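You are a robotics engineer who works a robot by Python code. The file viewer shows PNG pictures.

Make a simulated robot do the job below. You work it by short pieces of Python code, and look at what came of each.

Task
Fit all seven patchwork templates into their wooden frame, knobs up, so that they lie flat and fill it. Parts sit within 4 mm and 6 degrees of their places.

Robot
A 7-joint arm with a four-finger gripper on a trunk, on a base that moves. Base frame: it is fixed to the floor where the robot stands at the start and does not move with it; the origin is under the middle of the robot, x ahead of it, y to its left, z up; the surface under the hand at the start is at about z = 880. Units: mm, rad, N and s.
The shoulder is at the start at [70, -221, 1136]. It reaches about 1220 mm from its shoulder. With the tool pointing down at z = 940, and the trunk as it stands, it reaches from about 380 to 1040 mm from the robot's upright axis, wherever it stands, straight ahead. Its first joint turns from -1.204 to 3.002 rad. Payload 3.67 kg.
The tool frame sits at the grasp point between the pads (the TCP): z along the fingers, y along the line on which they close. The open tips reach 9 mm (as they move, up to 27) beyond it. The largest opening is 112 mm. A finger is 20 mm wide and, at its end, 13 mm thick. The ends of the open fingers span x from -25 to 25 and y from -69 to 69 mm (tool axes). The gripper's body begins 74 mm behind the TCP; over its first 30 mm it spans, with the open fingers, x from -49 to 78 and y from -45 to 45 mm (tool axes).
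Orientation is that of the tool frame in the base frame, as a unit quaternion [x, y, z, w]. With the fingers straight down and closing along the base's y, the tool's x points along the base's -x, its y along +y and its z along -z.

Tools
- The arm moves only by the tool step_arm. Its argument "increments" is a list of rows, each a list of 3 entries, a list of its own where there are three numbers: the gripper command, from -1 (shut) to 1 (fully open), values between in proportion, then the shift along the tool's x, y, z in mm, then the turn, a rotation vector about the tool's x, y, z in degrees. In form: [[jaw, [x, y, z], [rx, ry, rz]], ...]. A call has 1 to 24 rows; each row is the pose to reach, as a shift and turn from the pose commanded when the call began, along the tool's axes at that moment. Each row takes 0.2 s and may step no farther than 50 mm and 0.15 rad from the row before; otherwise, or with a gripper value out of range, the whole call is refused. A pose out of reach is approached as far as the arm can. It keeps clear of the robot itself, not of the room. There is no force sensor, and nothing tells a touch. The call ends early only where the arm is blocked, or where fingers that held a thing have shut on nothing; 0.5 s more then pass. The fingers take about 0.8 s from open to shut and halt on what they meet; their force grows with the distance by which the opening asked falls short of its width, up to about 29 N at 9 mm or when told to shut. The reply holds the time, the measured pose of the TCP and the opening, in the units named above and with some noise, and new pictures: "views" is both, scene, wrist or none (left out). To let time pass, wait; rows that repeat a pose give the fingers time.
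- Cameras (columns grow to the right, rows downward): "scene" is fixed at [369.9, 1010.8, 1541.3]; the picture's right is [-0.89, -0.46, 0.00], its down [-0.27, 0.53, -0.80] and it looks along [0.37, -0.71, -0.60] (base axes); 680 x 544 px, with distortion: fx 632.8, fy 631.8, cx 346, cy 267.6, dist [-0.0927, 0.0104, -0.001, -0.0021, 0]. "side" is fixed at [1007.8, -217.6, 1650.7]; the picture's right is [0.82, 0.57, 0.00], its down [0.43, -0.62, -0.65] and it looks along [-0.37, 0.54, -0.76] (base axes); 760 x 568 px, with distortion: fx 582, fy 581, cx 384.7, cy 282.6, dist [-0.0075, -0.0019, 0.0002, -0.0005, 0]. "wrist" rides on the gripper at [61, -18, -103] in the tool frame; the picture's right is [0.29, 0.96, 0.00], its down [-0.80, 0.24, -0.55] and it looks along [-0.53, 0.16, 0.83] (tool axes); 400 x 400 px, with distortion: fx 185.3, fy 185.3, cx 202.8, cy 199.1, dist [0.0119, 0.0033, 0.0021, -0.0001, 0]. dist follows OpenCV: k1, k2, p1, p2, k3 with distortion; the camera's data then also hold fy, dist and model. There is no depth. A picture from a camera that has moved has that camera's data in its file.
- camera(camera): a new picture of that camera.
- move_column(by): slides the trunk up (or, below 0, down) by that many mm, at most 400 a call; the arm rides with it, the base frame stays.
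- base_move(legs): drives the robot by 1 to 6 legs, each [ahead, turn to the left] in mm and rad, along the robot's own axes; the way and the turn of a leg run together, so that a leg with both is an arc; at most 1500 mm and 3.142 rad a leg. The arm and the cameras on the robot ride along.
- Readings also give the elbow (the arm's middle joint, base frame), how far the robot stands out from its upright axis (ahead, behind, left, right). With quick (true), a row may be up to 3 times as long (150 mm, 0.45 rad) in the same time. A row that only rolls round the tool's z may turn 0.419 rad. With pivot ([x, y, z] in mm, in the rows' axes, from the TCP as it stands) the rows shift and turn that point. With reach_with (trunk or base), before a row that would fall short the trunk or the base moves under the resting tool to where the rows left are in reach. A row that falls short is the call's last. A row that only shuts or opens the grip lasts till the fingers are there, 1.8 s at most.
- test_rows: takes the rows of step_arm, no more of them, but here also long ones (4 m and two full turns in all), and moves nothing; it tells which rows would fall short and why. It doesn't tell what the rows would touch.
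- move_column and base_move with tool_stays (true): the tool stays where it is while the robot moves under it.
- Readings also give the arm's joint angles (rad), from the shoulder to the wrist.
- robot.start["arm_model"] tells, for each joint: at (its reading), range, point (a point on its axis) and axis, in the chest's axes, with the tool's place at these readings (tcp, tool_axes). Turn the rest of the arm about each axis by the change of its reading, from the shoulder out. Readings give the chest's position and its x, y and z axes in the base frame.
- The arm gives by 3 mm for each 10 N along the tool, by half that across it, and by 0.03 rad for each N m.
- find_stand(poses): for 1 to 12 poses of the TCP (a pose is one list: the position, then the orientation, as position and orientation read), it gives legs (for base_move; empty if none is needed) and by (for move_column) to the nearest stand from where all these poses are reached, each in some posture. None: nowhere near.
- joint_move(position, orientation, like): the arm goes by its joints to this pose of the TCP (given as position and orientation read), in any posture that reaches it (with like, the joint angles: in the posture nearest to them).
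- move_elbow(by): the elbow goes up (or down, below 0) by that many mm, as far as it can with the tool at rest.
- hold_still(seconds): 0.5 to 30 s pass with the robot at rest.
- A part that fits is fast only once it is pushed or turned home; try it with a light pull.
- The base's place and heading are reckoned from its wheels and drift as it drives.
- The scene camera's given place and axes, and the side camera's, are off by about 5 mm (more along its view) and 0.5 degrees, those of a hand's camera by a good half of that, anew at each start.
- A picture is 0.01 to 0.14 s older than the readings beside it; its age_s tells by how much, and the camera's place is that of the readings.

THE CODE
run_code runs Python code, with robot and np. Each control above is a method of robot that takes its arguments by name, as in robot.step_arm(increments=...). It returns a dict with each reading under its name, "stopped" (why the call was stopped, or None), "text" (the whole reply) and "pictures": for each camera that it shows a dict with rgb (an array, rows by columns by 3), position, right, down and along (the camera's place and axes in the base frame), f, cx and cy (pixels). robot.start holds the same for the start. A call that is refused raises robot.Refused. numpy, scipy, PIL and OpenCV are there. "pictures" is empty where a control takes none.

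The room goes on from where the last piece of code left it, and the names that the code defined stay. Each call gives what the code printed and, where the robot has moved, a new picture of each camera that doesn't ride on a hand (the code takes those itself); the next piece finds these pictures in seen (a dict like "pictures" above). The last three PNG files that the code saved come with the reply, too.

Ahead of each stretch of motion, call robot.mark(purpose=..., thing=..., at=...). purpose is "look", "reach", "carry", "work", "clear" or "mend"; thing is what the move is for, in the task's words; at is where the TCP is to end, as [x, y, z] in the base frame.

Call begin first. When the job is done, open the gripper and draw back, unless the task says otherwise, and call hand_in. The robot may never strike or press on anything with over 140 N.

Request:
begin()

```text
The code runs in /workdir/runs/start0.
time: 0.0
position: [491.2, 221.5, 1199.0]
orientation: [0.0, 1.0, 0.0, 0.0]
finger_gap: 111.9
joint angles: [2.941, -0.188, 0.803, 1.815, -0.019, -1.052, 0.829]
elbow: [195.5, -97.3, 1627.3]
trunk travel left (down, up): [-584.0, 256.0]
robot x, y, heading: [-2.2, -0.1, 0.002]
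stands out: [557.0, 280.0, 300.0, 300.0]
chest position: [-0.4, -0.6, 1136.4]
chest axes: [[1.0, 0.0, -0.0001], [0.0, 1.0, 0.0001], [0.0001, -0.0001, 1.0]]
at 0 s; pictures: scene, side
```

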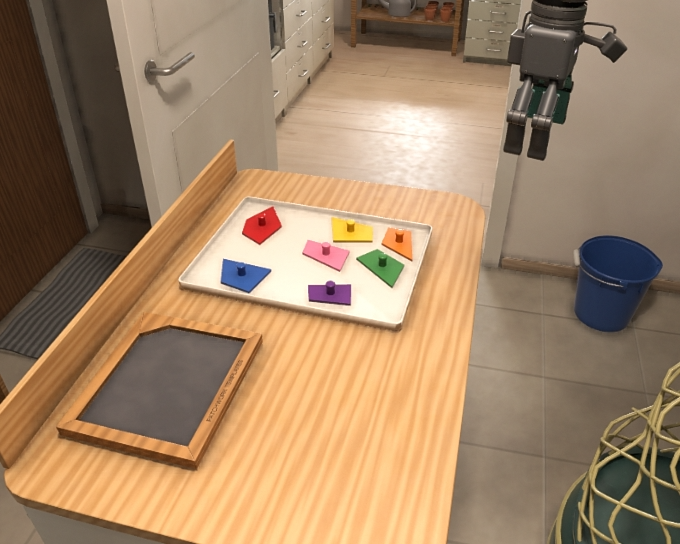

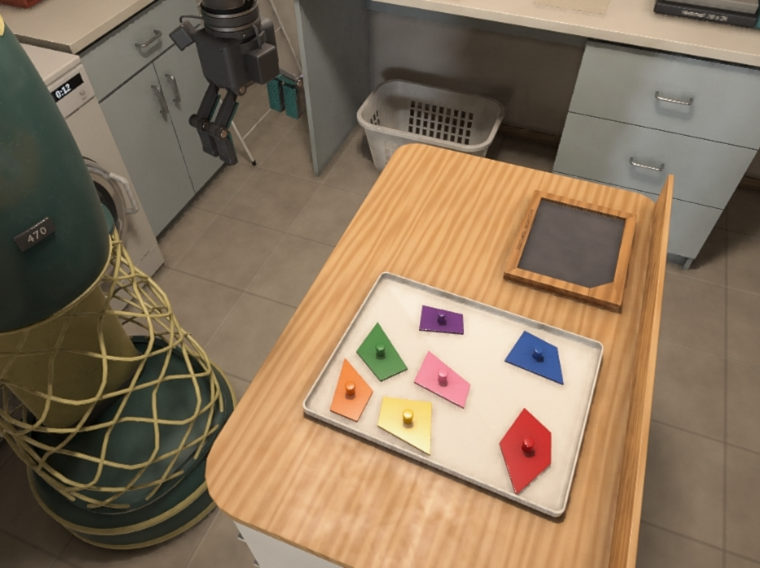

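```python
import cv2, json
from PIL import Image
print(robot.start.keys())
print(robot.start['text'])
print(robot.start['arm_model'])
P={}
for c in ['scene','side','wrist']:
    r=robot.camera(camera=c)
    P[c]=r['pictures'][c]
    print(c,{k:v for k,v in P[c].items() if k!='rgb'})
    Image.fromarray(P[c]['rgb']).save(c+'0.png')
im=P['side']['rgb'][260:530,290:620]
Image.fromarray(cv2.resize(im,None,fx=4,fy=4,interpolation=cv2.INTER_CUBIC)).save('a.png')
im=P['side']['rgb'][170:330,480:660]
Image.fromarray(cv2.resize(im,None,fx=5,fy=5,interpolation=cv2.INTER_CUBIC)).save('b.png')
Image.fromarray(cv2.resize(P['wrist']['rgb'],None,fx=2,fy=2,interpolation=cv2.INTER_CUBIC)).save('c.png')
```

```text
dict_keys(['stopped', 'text', 'time', 'position', 'orientation', 'finger_gap', 'joint angles', 'elbow', 'trunk travel left (down, up)', 'robot x, y, heading', 'stands out', 'chest position', 'chest axes', 'pictures', 'arm_model'])
time: 0.0
position: [491.2, 221.5, 1199.0]
orientation: [0.0, 1.0, 0.0, 0.0]
finger_gap: 111.9
joint angles: [2.941, -0.188, 0.803, 1.815, -0.019, -1.052, 0.829]
elbow: [195.5, -97.3, 1627.3]
trunk travel left (down, up): [-584.0, 256.0]
robot x, y, heading: [-2.2, -0.1, 0.002]
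stands out: [557.0, 280.0, 300.0, 300.0]
chest position: [-0.4, -0.6, 1136.4]
chest axes: [[1.0, 0.0, -0.0001], [0.0, 1.0, 0.0001], [0.0001, -0.0001, 1.0]]
{'at': [2.94071, -0.18797, 0.80285, 1.81549, -0.01868, -1.05243, 0.82886], 'range': [[-1.15192, 2.96706], [-0.40143, 2.56563], [-2.56563, 2.56563], [0.03491, 2.51327], [-2.86234, 2.86234], [-2.00713, 2.00713], [-3.00197, 3.00197]], 'point': [[69.9, -136.1, 0.1], [69.9, -221.4, 0.1], [100.4, -192.2, 150.3], [195.6, -98.3, 490.8], [298.5, 12.9, 446.5], [490.1, 221.9, 284.7], [490.1, 221.9, 229.7]], 'axis': [[0.0, -1.0, 0.0001], [0.9799, 0.0, -0.1994], [0.1958, 0.187, 0.9626], [-0.7308, 0.6824, 0.0161], [0.587, 0.6403, -0.4954], [0.7371, -0.6758, 0.0001], [0.0001, 0.0, -1.0]], 'slides': [False, False, False, False, False, False, False], 'tcp': [490.2, 221.9, 63.2], 'tool_axes': [[-1.0, 0.0001, -0.0001], [0.0001, 1.0, 0.0], [0.0001, 0.0, -1.0]]}
scene {'position': array([ 369.9, 1010.8, 1541.3]), 'right': array([-0.8891, -0.4577,  0.    ]), 'down': array([-0.2738,  0.532 , -0.8012]), 'along': array([ 0.3667, -0.7124, -0.5983]), 'f': 632.8, 'cx': 346.0, 'cy': 267.6, 'fy': 631.8, 'dist': array([-0.0927,  0.0104, -0.001 , -0.0021,  0.    ]), 'model': 'radial', 'age_s': 0.033}
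side {'position': array([1007.8, -217.6, 1650.7]), 'right': array([0.8206, 0.5715, 0.    ]), 'down': array([ 0.4325, -0.6209, -0.6538]), 'along': array([-0.3736,  0.5365, -0.7567]), 'f': 582.0, 'cx': 384.7, 'cy': 282.6, 'fy': 581.0, 'dist': array([-0.0075, -0.0019,  0.0002, -0.0005,  0.    ]), 'model': 'radial', 'age_s': 0.042}
wrist {'position': array([ 427.9,  202.7, 1303.1]), 'right': array([-2.873e-01,  9.578e-01, -3.000e-04]), 'down': array([0.7973, 0.2393, 0.5541]), 'along': array([ 0.5308,  0.159 , -0.8325]), 'f': 185.3, 'cx': 202.8, 'cy': 199.1, 'fy': 185.3, 'dist': array([ 0.0119,  0.0033,  0.0021, -0.0001,  0.    ]), 'model': 'radial', 'age_s': 0.049}
at 0 s; pictures: a.png, b.png, c.png
```

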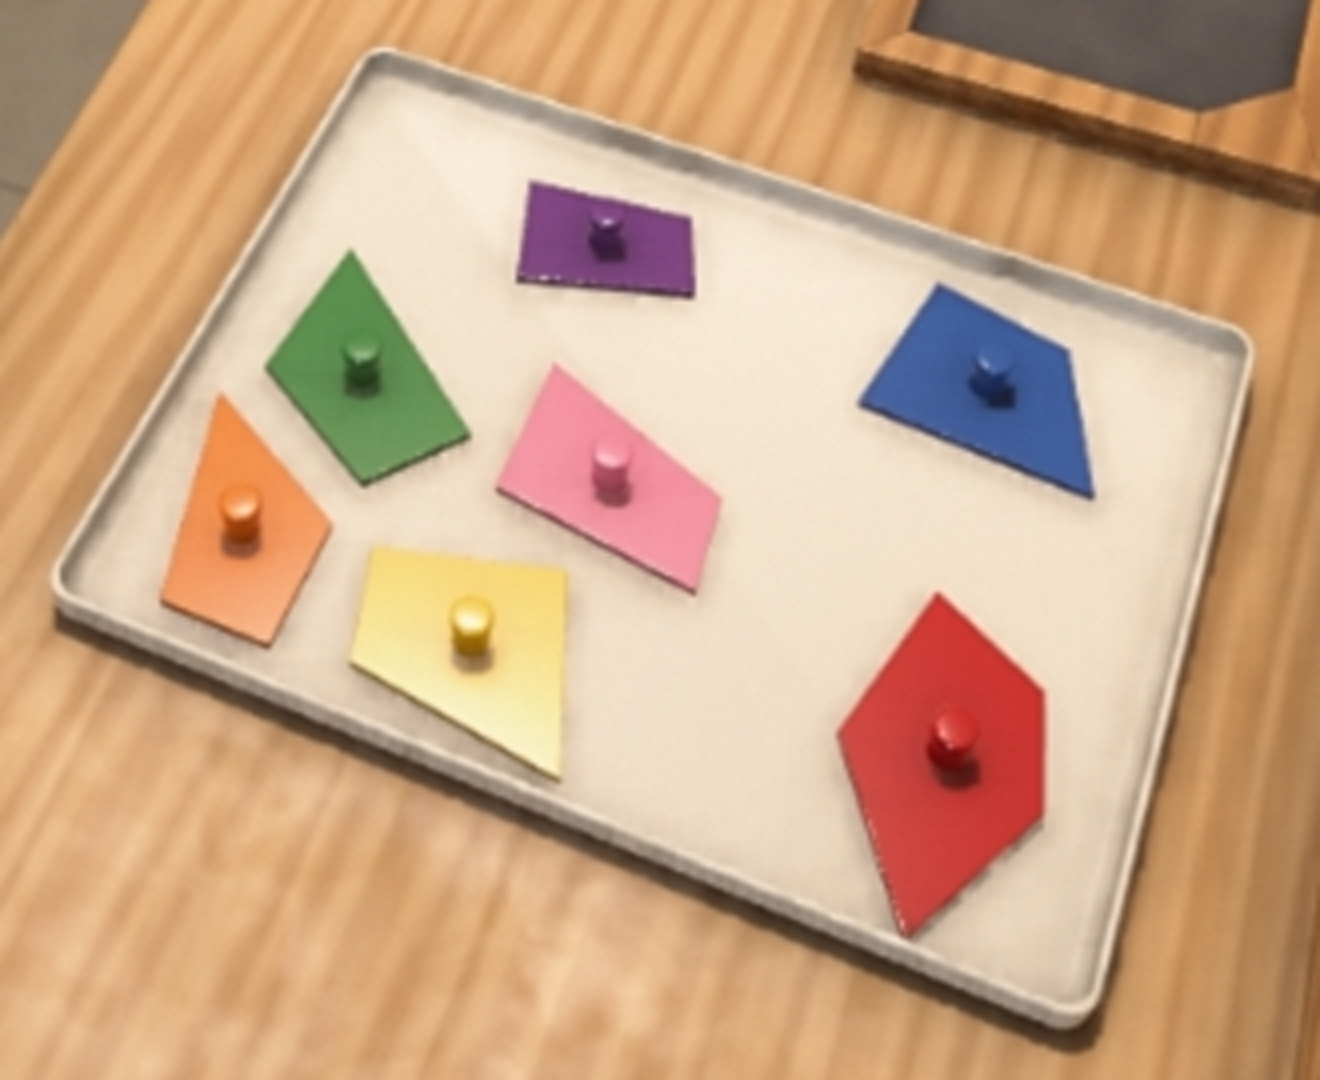

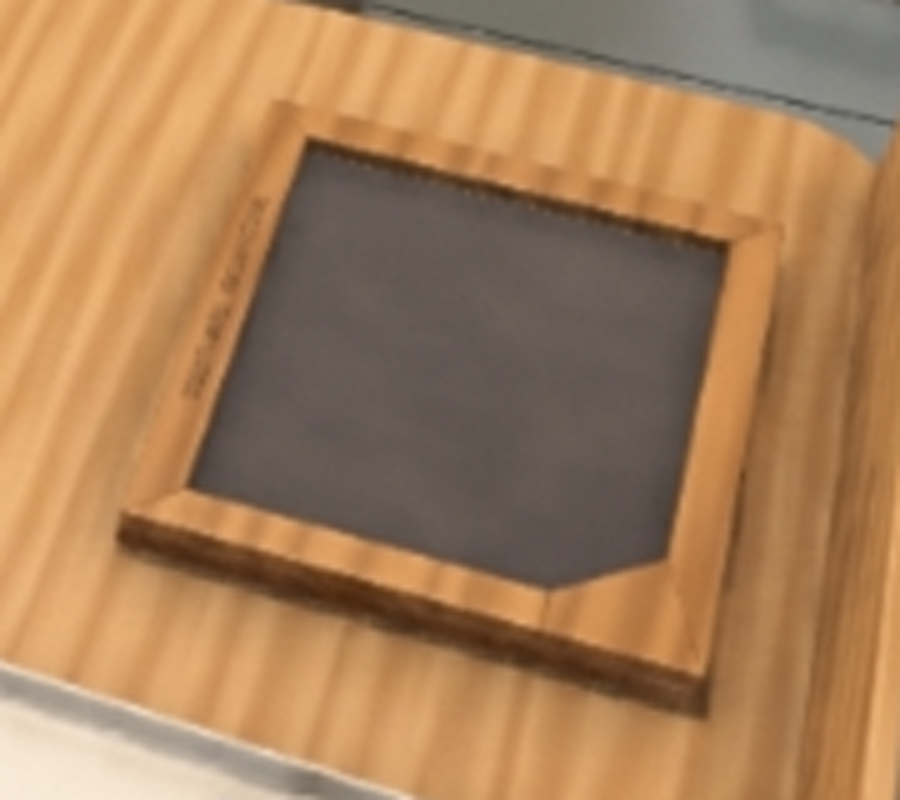

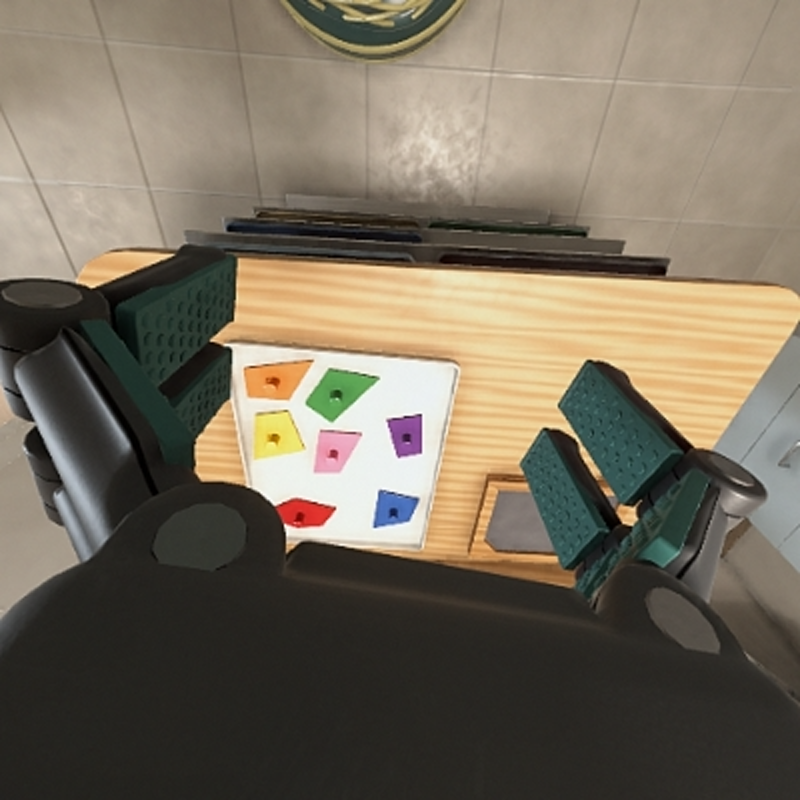

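```python
def avg(c,n=12):
    ims=[];p=None
    for i in range(n):
        r=robot.camera(camera=c); p=r['pictures'][c]; ims.append(p['rgb'].astype(np.float32))
    p=dict(p); p['rgb']=np.mean(ims,0); p['std']=np.std(ims,0).mean(); p['r']={k:v for k,v in r.items() if k not in('pictures','text')}
    return p
A={c:avg(c,16) for c in ['scene','side','wrist']}
for c in A: print(c,A[c]['std'],A[c]['r']['time'],A[c]['position'])
def Rm(p):
    R=np.array([p['right'],p['down'],p['along']],float)
    u,s,vt=np.linalg.svd(R); return u@vt
def Km(p): return np.array([[p['f'],0,p['cx']],[0,p['fy'],p['cy']],[0,0,1.]])
def proj(p,X):
    X=np.asarray(X,float); sh=X.shape[:-1]
    Y=(X.reshape(-1,3)-p['position'])@Rm(p).T
    x=Y[:,0]/Y[:,2]; y=Y[:,1]/Y[:,2]; k1,k2,p1,p2,k3=p['dist']; r2=x*x+y*y
    d=1+k1*r2+k2*r2**2+k3*r2**3
    xd=x*d+2*p1*x*y+p2*(r2+2*x*x); yd=y*d+p1*(r2+2*y*y)+2*p2*x*y
    return np.stack([xd*p['f']+p['cx'],yd*p['fy']+p['cy']],-1).reshape(sh+(2,))
def rays(p,uv):
    uv=np.asarray(uv,float).reshape(-1,1,2)
    n=cv2.undistortPointsIter(uv,Km(p),np.array(p['dist'],float),None,None,(3,50,1e-9)).reshape(-1,2)
    d=np.c_[n,np.ones(len(n))]@Rm(p); return d/np.linalg.norm(d,axis=1)[:,None]
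def back(p,uv,z):
    d=rays(p,uv); t=(z-p['position'][2])/d[:,2]; return p['position']+d*t[:,None]
def rect(p,x0,x1,y0,y1,z,s):
    # picture: columns +x, rows -y  (top view)
    xs=np.arange(x0,x1,1/s); ys=np.arange(y1,y0,-1/s)
    X,Y=np.meshgrid(xs,ys); uv=proj(p,np.stack([X,Y,np.full_like(X,z)],-1)).astype(np.float32)
    return cv2.remap(p['rgb'].astype(np.float32),uv[...,0],uv[...,1],cv2.INTER_CUBIC)
def save(n,im): Image.fromarray(np.clip(im,0,255).astype(np.uint8)).save(n)
def crop(p,u0,u1,v0,v1,s): return cv2.resize(p['rgb'][v0:v1,u0:u1].astype(np.float32),None,fx=s,fy=s,interpolation=cv2.INTER_CUBIC)
save('a.png',np.hstack([rect(A[c],450,1050,-100,750,885,1.2) for c in ['side','scene']]))
save('b.png',crop(A['scene'],170,450,185,340,5))
save('c.png',np.hstack([crop(A['scene'],480,640,0,180,5),crop(A['side'],160,310,0,180,5)]))
```

```text
Traceback (most recent call last):
  File "code2", line 9, in <module>
    for c in A: print(c,A[c]['std'],A[c]['r']['time'],A[c]['position'])
                                    ~~~~~~~~~^^^^^^^^
KeyError: 'time'
at 0 s; pictures: none, as the robot has not moved
```

```python
for c in A: print(c,A[c]['std'],A[c]['r'],A[c]['position'])
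def Rm(p):
    R=np.array([p['right'],p['down'],p['along']],float)
    u,s,vt=np.linalg.svd(R); return u@vt
def Km(p): return np.array([[p['f'],0,p['cx']],[0,p['fy'],p['cy']],[0,0,1.]])
def proj(p,X):
    X=np.asarray(X,float); sh=X.shape[:-1]
    Y=(X.reshape(-1,3)-p['position'])@Rm(p).T
    x=Y[:,0]/Y[:,2]; y=Y[:,1]/Y[:,2]; k1,k2,p1,p2,k3=p['dist']; r2=x*x+y*y
    d=1+k1*r2+k2*r2**2+k3*r2**3
    xd=x*d+2*p1*x*y+p2*(r2+2*x*x); yd=y*d+p1*(r2+2*y*y)+2*p2*x*y
    return np.stack([xd*p['f']+p['cx'],yd*p['fy']+p['cy']],-1).reshape(sh+(2,))
def rays(p,uv):
    uv=np.asarray(uv,float).reshape(-1,2)
    xd=(uv[:,0]-p['cx'])/p['f']; yd=(uv[:,1]-p['cy'])/p['fy']; x=xd.copy(); y=yd.copy(); k1,k2,p1,p2,k3=p['dist']
    for i in range(25):
        r2=x*x+y*y; d=1+k1*r2+k2*r2**2+k3*r2**3
        x,y=(xd-2*p1*x*y-p2*(r2+2*x*x))/d,(yd-p1*(r2+2*y*y)-2*p2*x*y)/d
    d=np.c_[x,y,np.ones(len(x))]@Rm(p); return d/np.linalg.norm(d,axis=1)[:,None]
def back(p,uv,z):
    d=rays(p,uv); t=(z-p['position'][2])/d[:,2]; return p['position']+d*t[:,None]
def rect(p,x0,x1,y0,y1,z,s):
    # picture: columns +x, rows -y  (top view)
    xs=np.arange(x0,x1,1/s); ys=np.arange(y1,y0,-1/s)
    X,Y=np.meshgrid(xs,ys); uv=proj(p,np.stack([X,Y,np.full_like(X,z)],-1)).astype(np.float32)
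    return cv2.remap(p['rgb'].astype(np.float32),uv[...,0],uv[...,1],cv2.INTER_CUBIC)
def save(n,im): Image.fromarray(np.clip(im,0,255).astype(np.uint8)).save(n)
def crop(p,u0,u1,v0,v1,s): return cv2.resize(p['rgb'][v0:v1,u0:u1].astype(np.float32),None,fx=s,fy=s,interpolation=cv2.INTER_CUBIC)
save('a.png',np.hstack([rect(A[c],450,1050,-100,750,885,1.2) for c in ['side','scene']]))
save('b.png',crop(A['scene'],170,450,185,340,5))
save('c.png',np.hstack([crop(A['scene'],480,640,0,180,5),crop(A['side'],160,310,0,180,5)]))
```

```text
scene 0.7353422 {'stopped': None, 'taken': ''} [ 369.9 1010.8 1541.3]
side 0.7288017 {'stopped': None, 'taken': ''} [1007.8 -217.6 1650.7]
wrist 5.8932705 {'stopped': None, 'taken': ''} [ 427.9  202.7 1303.1]
at 0 s; pictures: a.png, b.png, c.png
```

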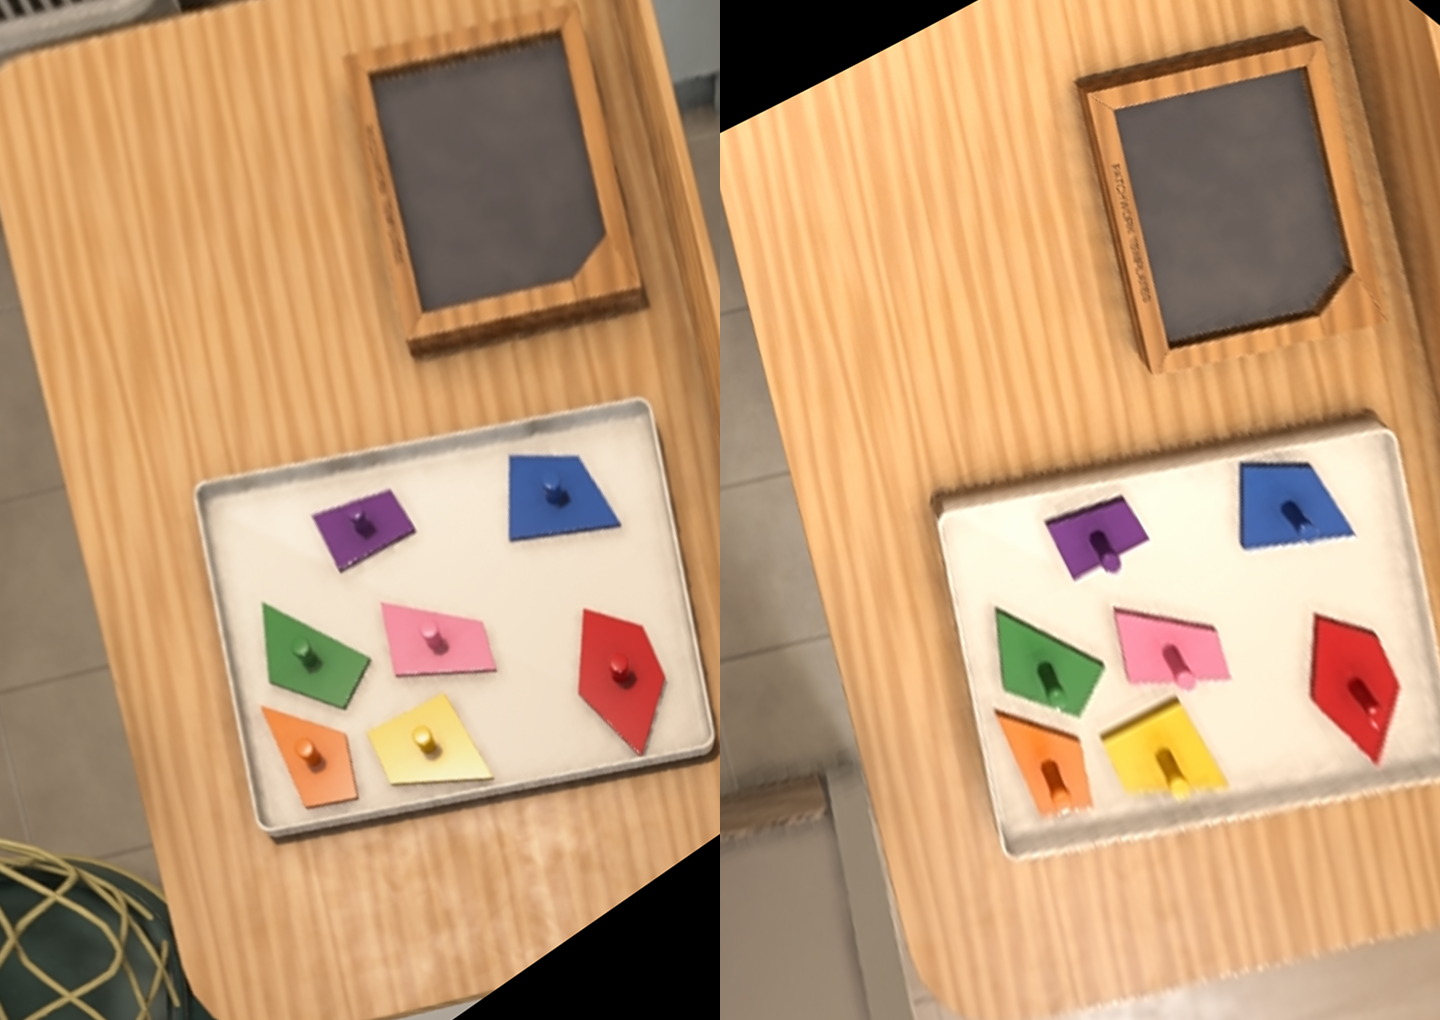

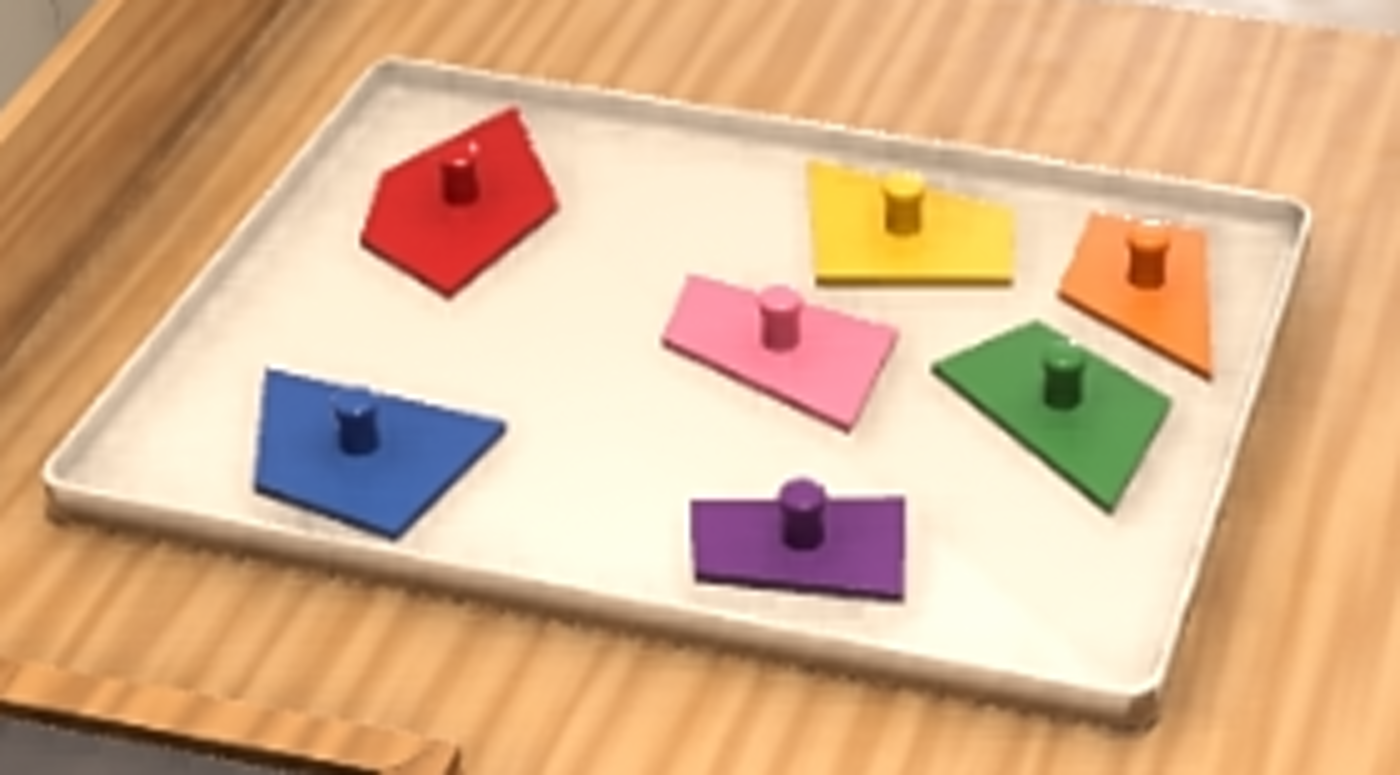

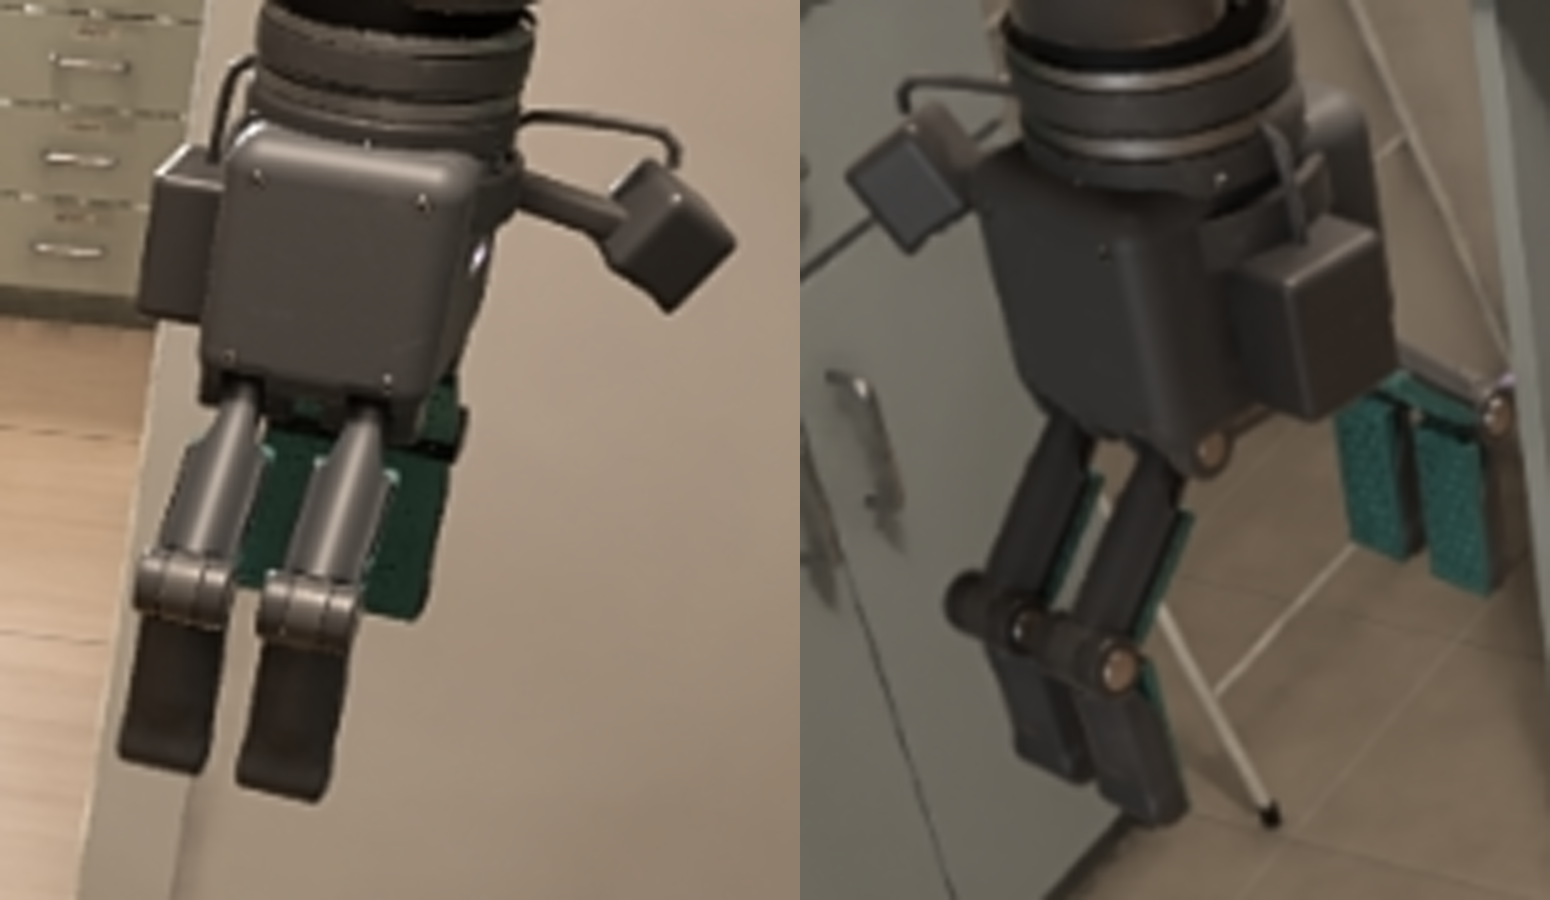

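```python
C0={'purple':[(530,181),(692,216),(695,291),(517,276)],
'blue':[(939,283),(1069,350),(1095,493),(860,401)],
'green':[(351,249),(470,432),(364,481),(265,366)],
'pink':[(555,364),(722,497),(696,589),(497,486)],
'orange':[(220,393),(332,524),(268,641),(161,598)],
'yellow':[(373,546),(567,571),(560,777),(350,660)],
'red':[(939,592),(1045,691),(1043,818),(906,934),(838,735)]}
def area(Q): return 0.5*np.sum(Q[:,0]*np.roll(Q[:,1],-1)-Q[:,1]*np.roll(Q[:,0],-1))
def cen(Q):
    Q2=np.roll(Q,-1,0); c=Q[:,0]*Q2[:,1]-Q[:,1]*Q2[:,0]; return ((Q+Q2)*c[:,None]).sum(0)/(3*c.sum())
def desc(n,Q):
    E=np.roll(Q,-1,0)-Q; L=np.linalg.norm(E,axis=1); a=np.degrees(np.arctan2(E[:,1],E[:,0])); ang=180-((a-np.roll(a,1))%360)
    print(n,'area %.0f'%area(Q),'cen',cen(Q).round(1),' '.join('<%.1f> %.1f'%(x,y) for x,y in zip(ang,L)))
Q0={}
for n,c in C0.items():
    uv=(np.array(c)+.5)/4-.5+[290,260]; Q=back(A['side'],uv,888)[:,:2]
    if area(Q)<0:Q=Q[::-1]
    Q0[n]=Q; desc(n,Q)
F0=back(A['side'],(np.array([(306,137),(730,242),(668,556),(549,591),(188,487)])+.5)/5-.5+[480,170],895)[::-1,:2]
desc('frame',F0); print(F0, sum(area(q) for q in Q0.values()))
save('a.png',crop(A['wrist'],100,330,150,300,6))
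save('b.png',crop(A['scene'],45,275,305,480,6))
save('c.png',crop(A['side'],490,650,180,320,8))
```

```text
purple area 3080 cen [752.7 309.6] <87.5> 71.9 <87.2> 38.3 <102.5> 68.9 <82.8> 49.9
blue area 4730 cen [911.9 334.4] <81.4> 92.9 <66.0> 65.2 <122.8> 56.8 <89.7> 69.1
green area 4291 cen [709.1 199.2] <113.1> 65.3 <98.6> 46.1 <90.3> 99.5 <57.9> 66.5
pink area 4070 cen [813.2 213.9] <97.4> 83.6 <77.5> 40.9 <116.3> 85.0 <68.8> 60.6
orange area 3627 cen [712.4 117.2] <102.4> 43.1 <91.4> 53.0 <117.7> 73.2 <48.5> 90.7
yellow area 4750 cen [806.9 127.4] <111.3> 85.3 <63.5> 80.2 <93.6> 72.1 <91.7> 46.9
red area 5562 cen [966.9 186.1] <130.8> 71.6 <63.7> 66.1 <138.5> 47.9 <129.9> 50.3 <77.1> 71.1
frame area 32149 cen [859.7 598.4] <90.7> 125.7 <138.0> 47.5 <131.6> 171.2 <89.6> 162.7 <89.9> 201.1
[[805.06369655 481.14240464]
 [927.81293535 508.11439156]
 [955.50408259 546.72048567]
 [917.80873286 713.74769032]
 [759.36923142 676.96325756]] 30109.97990957384
at 0 s; pictures: a.png, b.png, c.png
```

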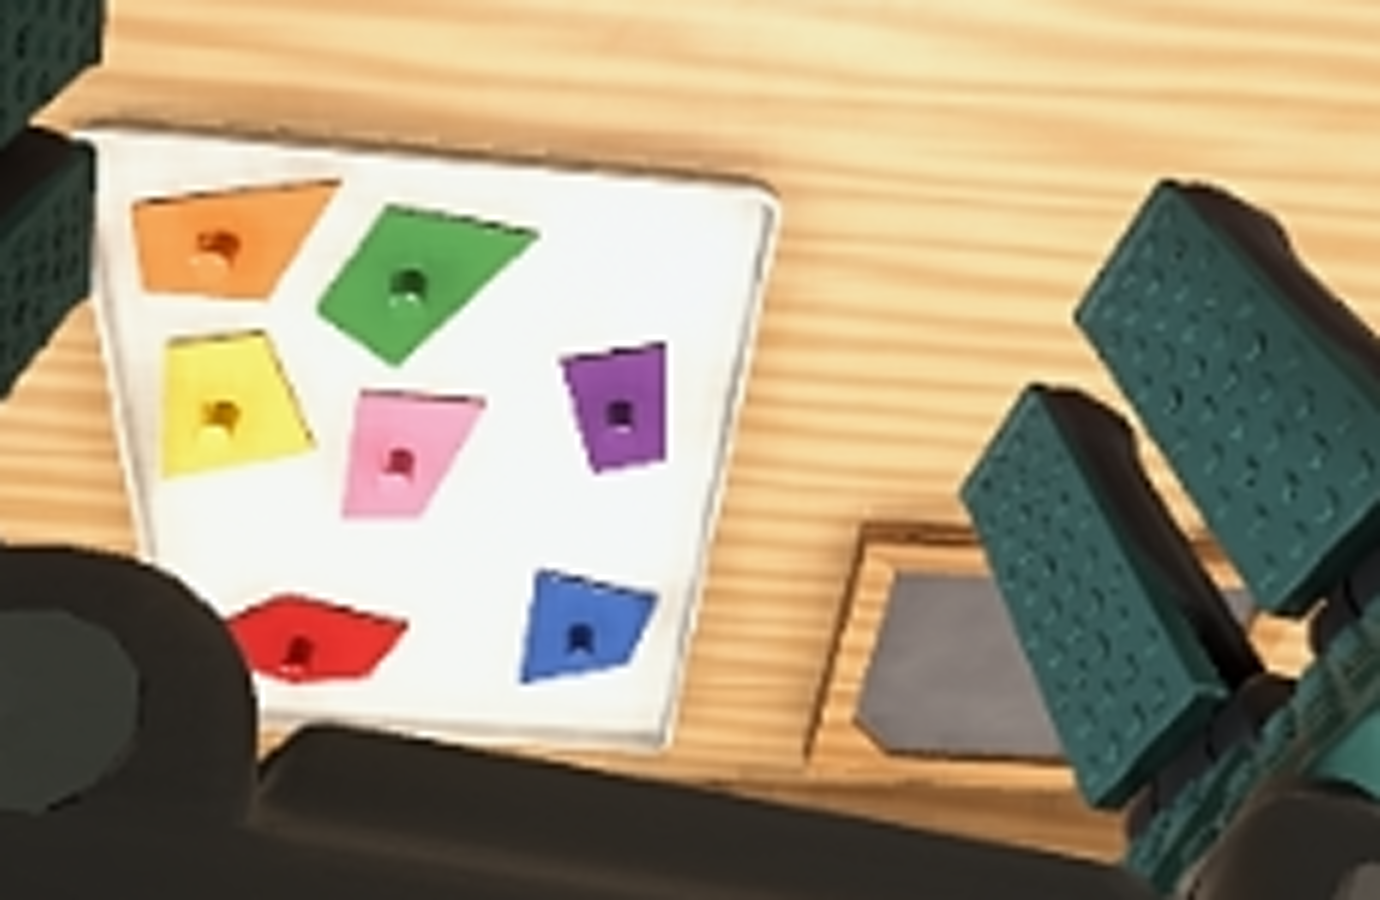

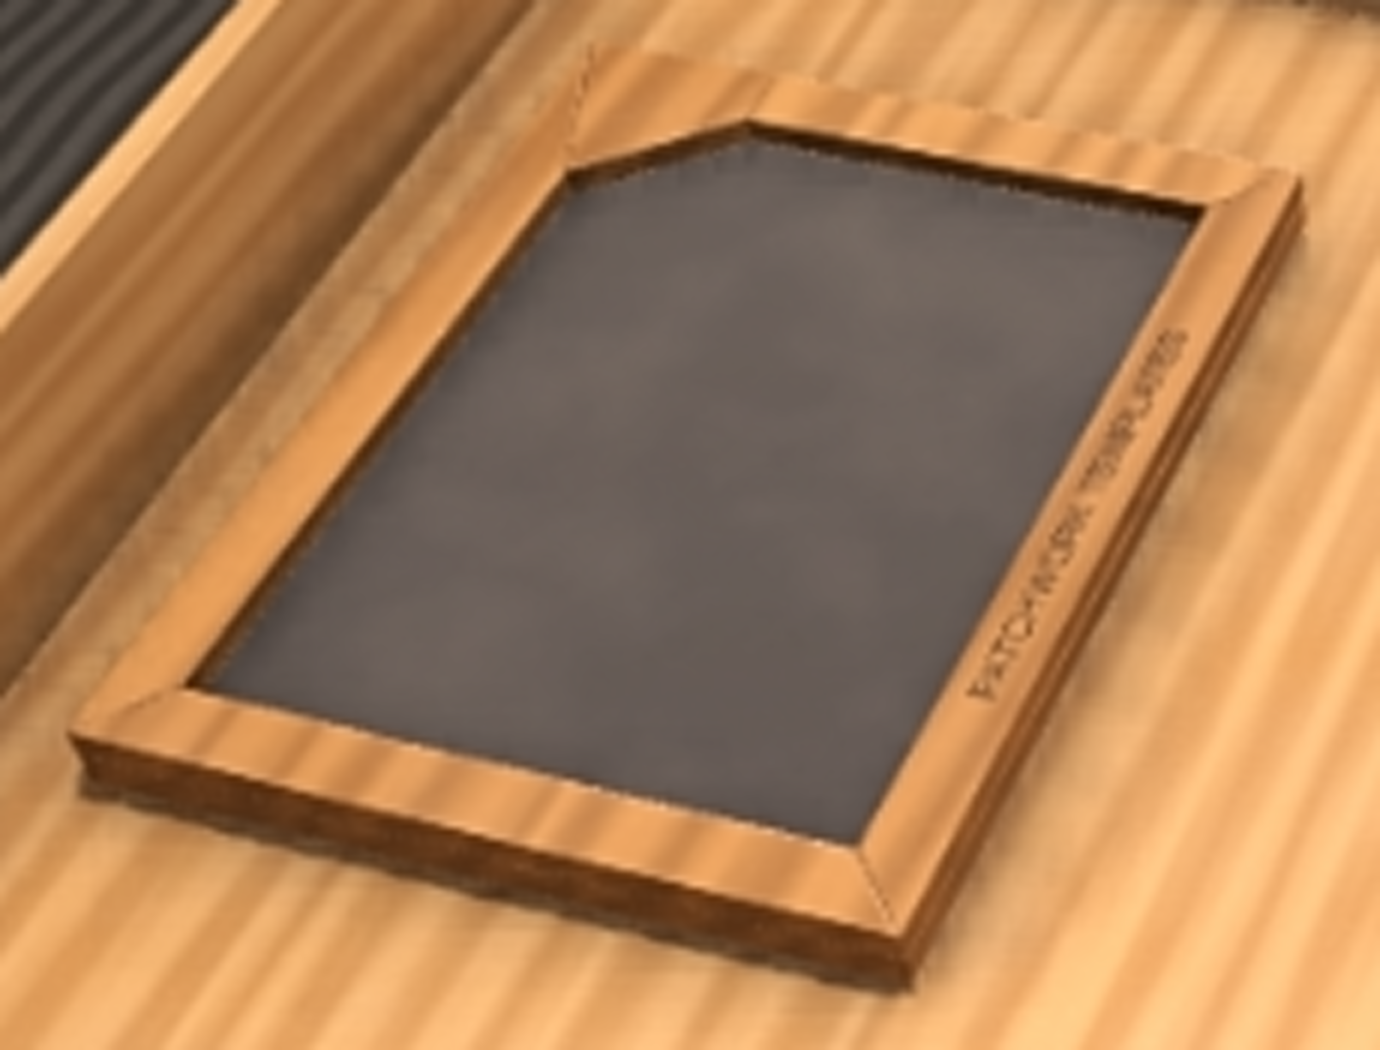

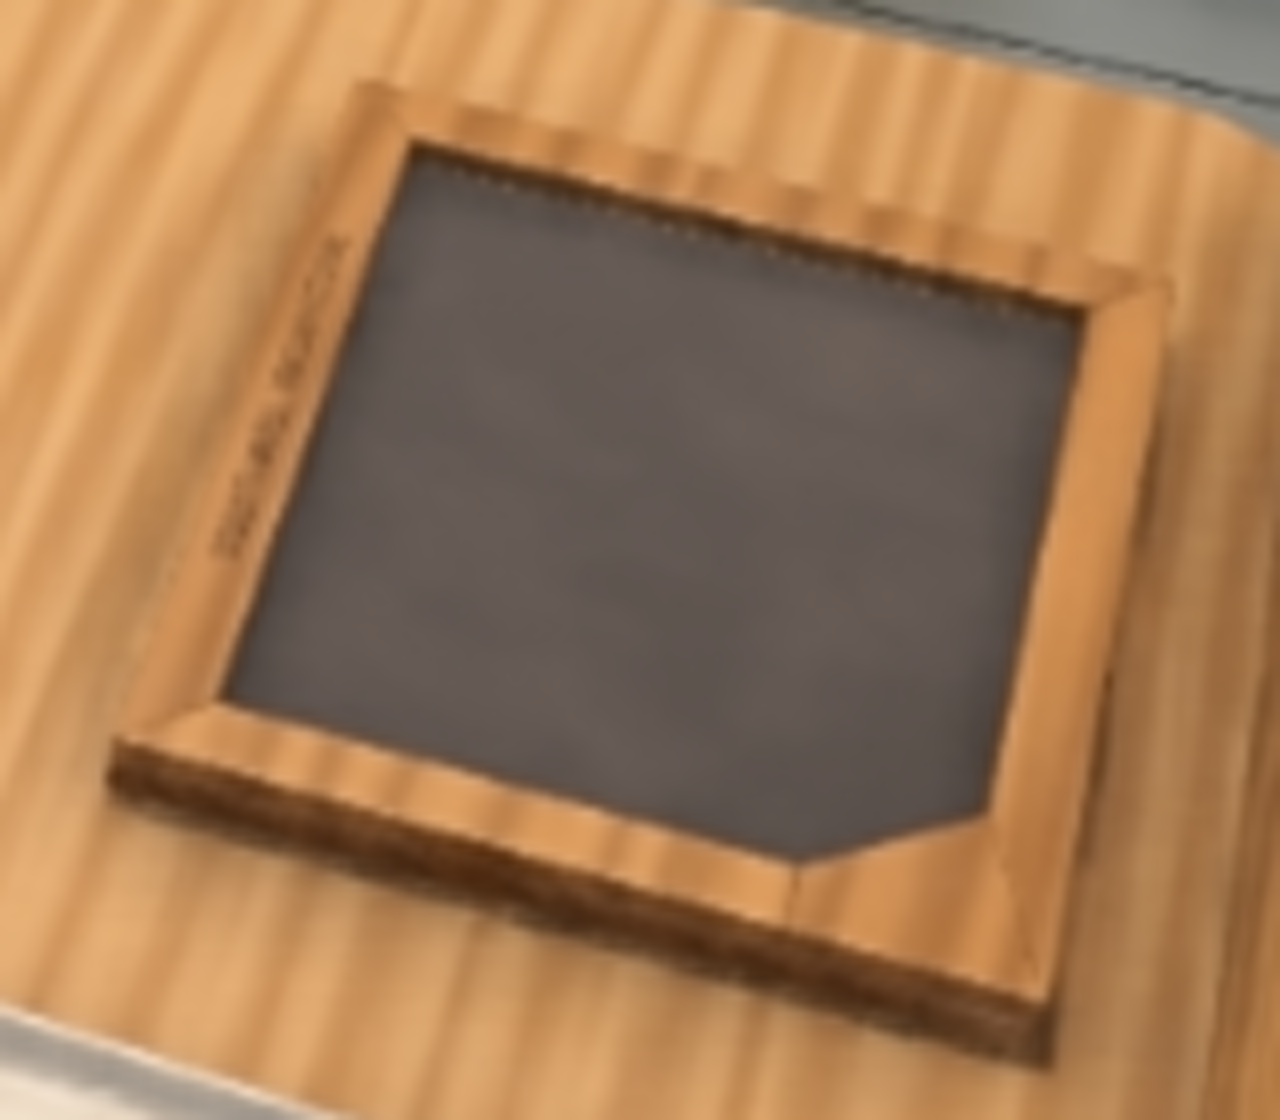

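```python
from scipy.optimize import least_squares
from scipy.spatial.transform import Rotation as Ro
from scipy.ndimage import map_coordinates, gaussian_filter1d
names=list(Q0)
# corner observations
sc={'red':[(517,105),(559,202),(449,290),(360,236),(381,174)],'blue':[(266,367),(507,423),(396,531),(254,483)],'purple':[(691,499),(905,496),(904,591),(695,574)],
'pink':[(689,274),(900,328),(850,425),(662,338)],'yellow':[(807,160),(1016,209),(1013,278),(817,277)],'orange':[(1092,211),(1207,230),(1213,373),(1058,288)],'green':[(1036,319),(1173,398),(1112,506),(932,366)]}
wr={'orange':[(132,206),(342,181),(267,299),(144,293)],'green':[(387,206),(540,233),(397,367),(317,311)],'yellow':[(167,342),(263,331),(313,446),(162,477)],'pink':[(360,392),(487,400),(417,518),(342,518)],'purple':[(559,360),(666,344),(666,460),(596,473)],'blue':[(538,571),(659,596),(626,664),(520,684)],'red':[(290,596),(410,626),(368,676),(287,683)]}
obs=[]
def match(cam,Q,z,uv):
    pr=proj(A[cam],np.c_[Q,np.full(len(Q),z)]); return [int(np.argmin(np.linalg.norm(pr-u,axis=1))) for u in uv]
for n in names:
    for cam,uv in [('side',(np.array(C0[n])+.5)/4-.5+[290,260]),('scene',(np.array(sc[n])+.5)/5-.5+[170,185]),('wrist',(np.array(wr[n])+.5)/6-.5+[100,150])]:
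        for i,u in zip(match(cam,Q0[n],888,uv),uv): obs.append((cam,n,i,u))
for cam,uv in [('side',(np.array([(411,139),(1088,307),(988,811),(799,865),(219,700)])+.5)/8-.5+[490,180]),('scene',(np.array([(567,172),(749,119),(1207,207),(859,847),(186,687)])+.5)/6-.5+[45,305]),('wrist',(np.array([(895,570),(856,722),(886,757)])+.5)/6-.5+[100,150])]:
    for i,u in zip(match(cam,F0,895,uv),uv): obs.append((cam,'frame',i,u))
def adj(p,d):
    q=dict(p); R=Rm(p)@Ro.from_rotvec(d[3:]).as_matrix().T; q['right'],q['down'],q['along']=R; q['position']=p['position']+d[:3]; return q
allq=dict(Q0); allq['frame']=F0
def unpack(x):
    cams={c:adj(A[c],x[6*i:6*i+6]) for i,c in enumerate(['side','scene','wrist'])}; k=20; Q={}
    for n,q in allq.items(): Q[n]=x[k:k+q.size].reshape(-1,2); k+=q.size
    return cams,x[18],x[19],Q
def res(x):
    cams,zp,zf,Q=unpack(x); r=[]
    for cam,n,i,u in obs: r+=list((proj(cams[cam],np.r_[Q[n][i],zf if n=='frame' else zp])-u)/0.3)
    for i,s in enumerate([1,1,.6]): r+=list(x[6*i:6*i+3]/(4*s))+list(x[6*i+3:6*i+6]/(0.006*s))
    return np.array(r)
x0=np.r_[np.zeros(18),888,895,np.concatenate([q.ravel() for q in allq.values()])]
s=least_squares(res,x0,x_scale='jac'); cams1,zp,zf,Q1=unpack(s.x)
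print(np.sqrt(np.mean(s.fun**2)),zp,zf,s.x[:18].round(4))
for n in Q1: desc(n,Q1[n])
# knobs
def tri(l):
    M=np.zeros((3,3));b=np.zeros(3)
    for p,u in l:
        d=rays(p,u)[0]; N=np.eye(3)-np.outer(d,d); M+=N; b+=N@p['position']
    return np.linalg.solve(M,b)
for n,a,b in [('pink',(611,453),(780,298)),('green',(362,347),(1064,354)),('purple',(606,221),(802,492)),('yellow',(472,613),(903,184)),('orange',(240,502),(1150,235)),('blue',(992,358),(354,402)),('red',(955,726),(459,153))]:
    print(n,tri([(cams1['side'],(np.array(a)+.5)/4-.5+[290,260]),(cams1['scene'],(np.array(b)+.5)/5-.5+[170,185])]).round(1))
save('a.png',np.hstack([crop(A['scene'],310,345,235,305,14),crop(A['side'],395,455,360,430,14)]))
save('b.png',crop(A['wrist'],0,400,100,320,3.5))
```

```text
0.706960640079419 888.8827184391777 900.3628317695989 [ 1.5720e+00 -1.4156e+00 -3.4154e+00 -2.1000e-03  3.2000e-03 -0.0000e+00
 -1.4201e+00 -7.2000e-01  6.5870e-01 -6.0000e-04  3.2000e-03 -5.7000e-03
 -5.4600e-02  7.6880e-01  9.9250e-01  1.8000e-03  5.0000e-04  1.2000e-03]
purple area 3041 cen [753.6 303.3] <87.5> 71.4 <87.3> 37.9 <102.5> 68.5 <82.7> 49.7
blue area 4679 cen [911.8 327.5] <81.9> 92.7 <65.6> 65.0 <122.6> 56.9 <89.9> 68.0
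green area 4272 cen [710. 194.] <113.3> 65.4 <98.4> 46.2 <90.2> 99.3 <58.1> 65.9
pink area 4035 cen [813.3 208.2] <97.4> 83.7 <77.3> 40.3 <116.7> 85.0 <68.7> 60.3
orange area 3629 cen [713.3 112.3] <102.9> 43.5 <90.4> 53.0 <118.4> 73.2 <48.3> 90.6
yellow area 4707 cen [807.2 122.4] <111.0> 85.5 <63.1> 80.0 <93.8> 71.6 <92.1> 46.3
red area 5500 cen [966.4 180.4] <131.3> 72.0 <63.2> 66.4 <138.1> 46.9 <130.4> 50.4 <77.1> 69.7
frame area 31373 cen [860.8 584.8] <90.3> 124.3 <140.1> 45.7 <129.9> 170.5 <89.9> 160.1 <89.8> 199.5
pink [813.4 207.6 907.3]
green [710.3 193.5 907.9]
purple [755.1 300.3 906.2]
yellow [807.5 122.8 908.5]
orange [713.  112.2 908.2]
blue [911.5 327.2 907.2]
red [965.6 180.3 908.9]
at 0 s; pictures: a.png, b.png
```

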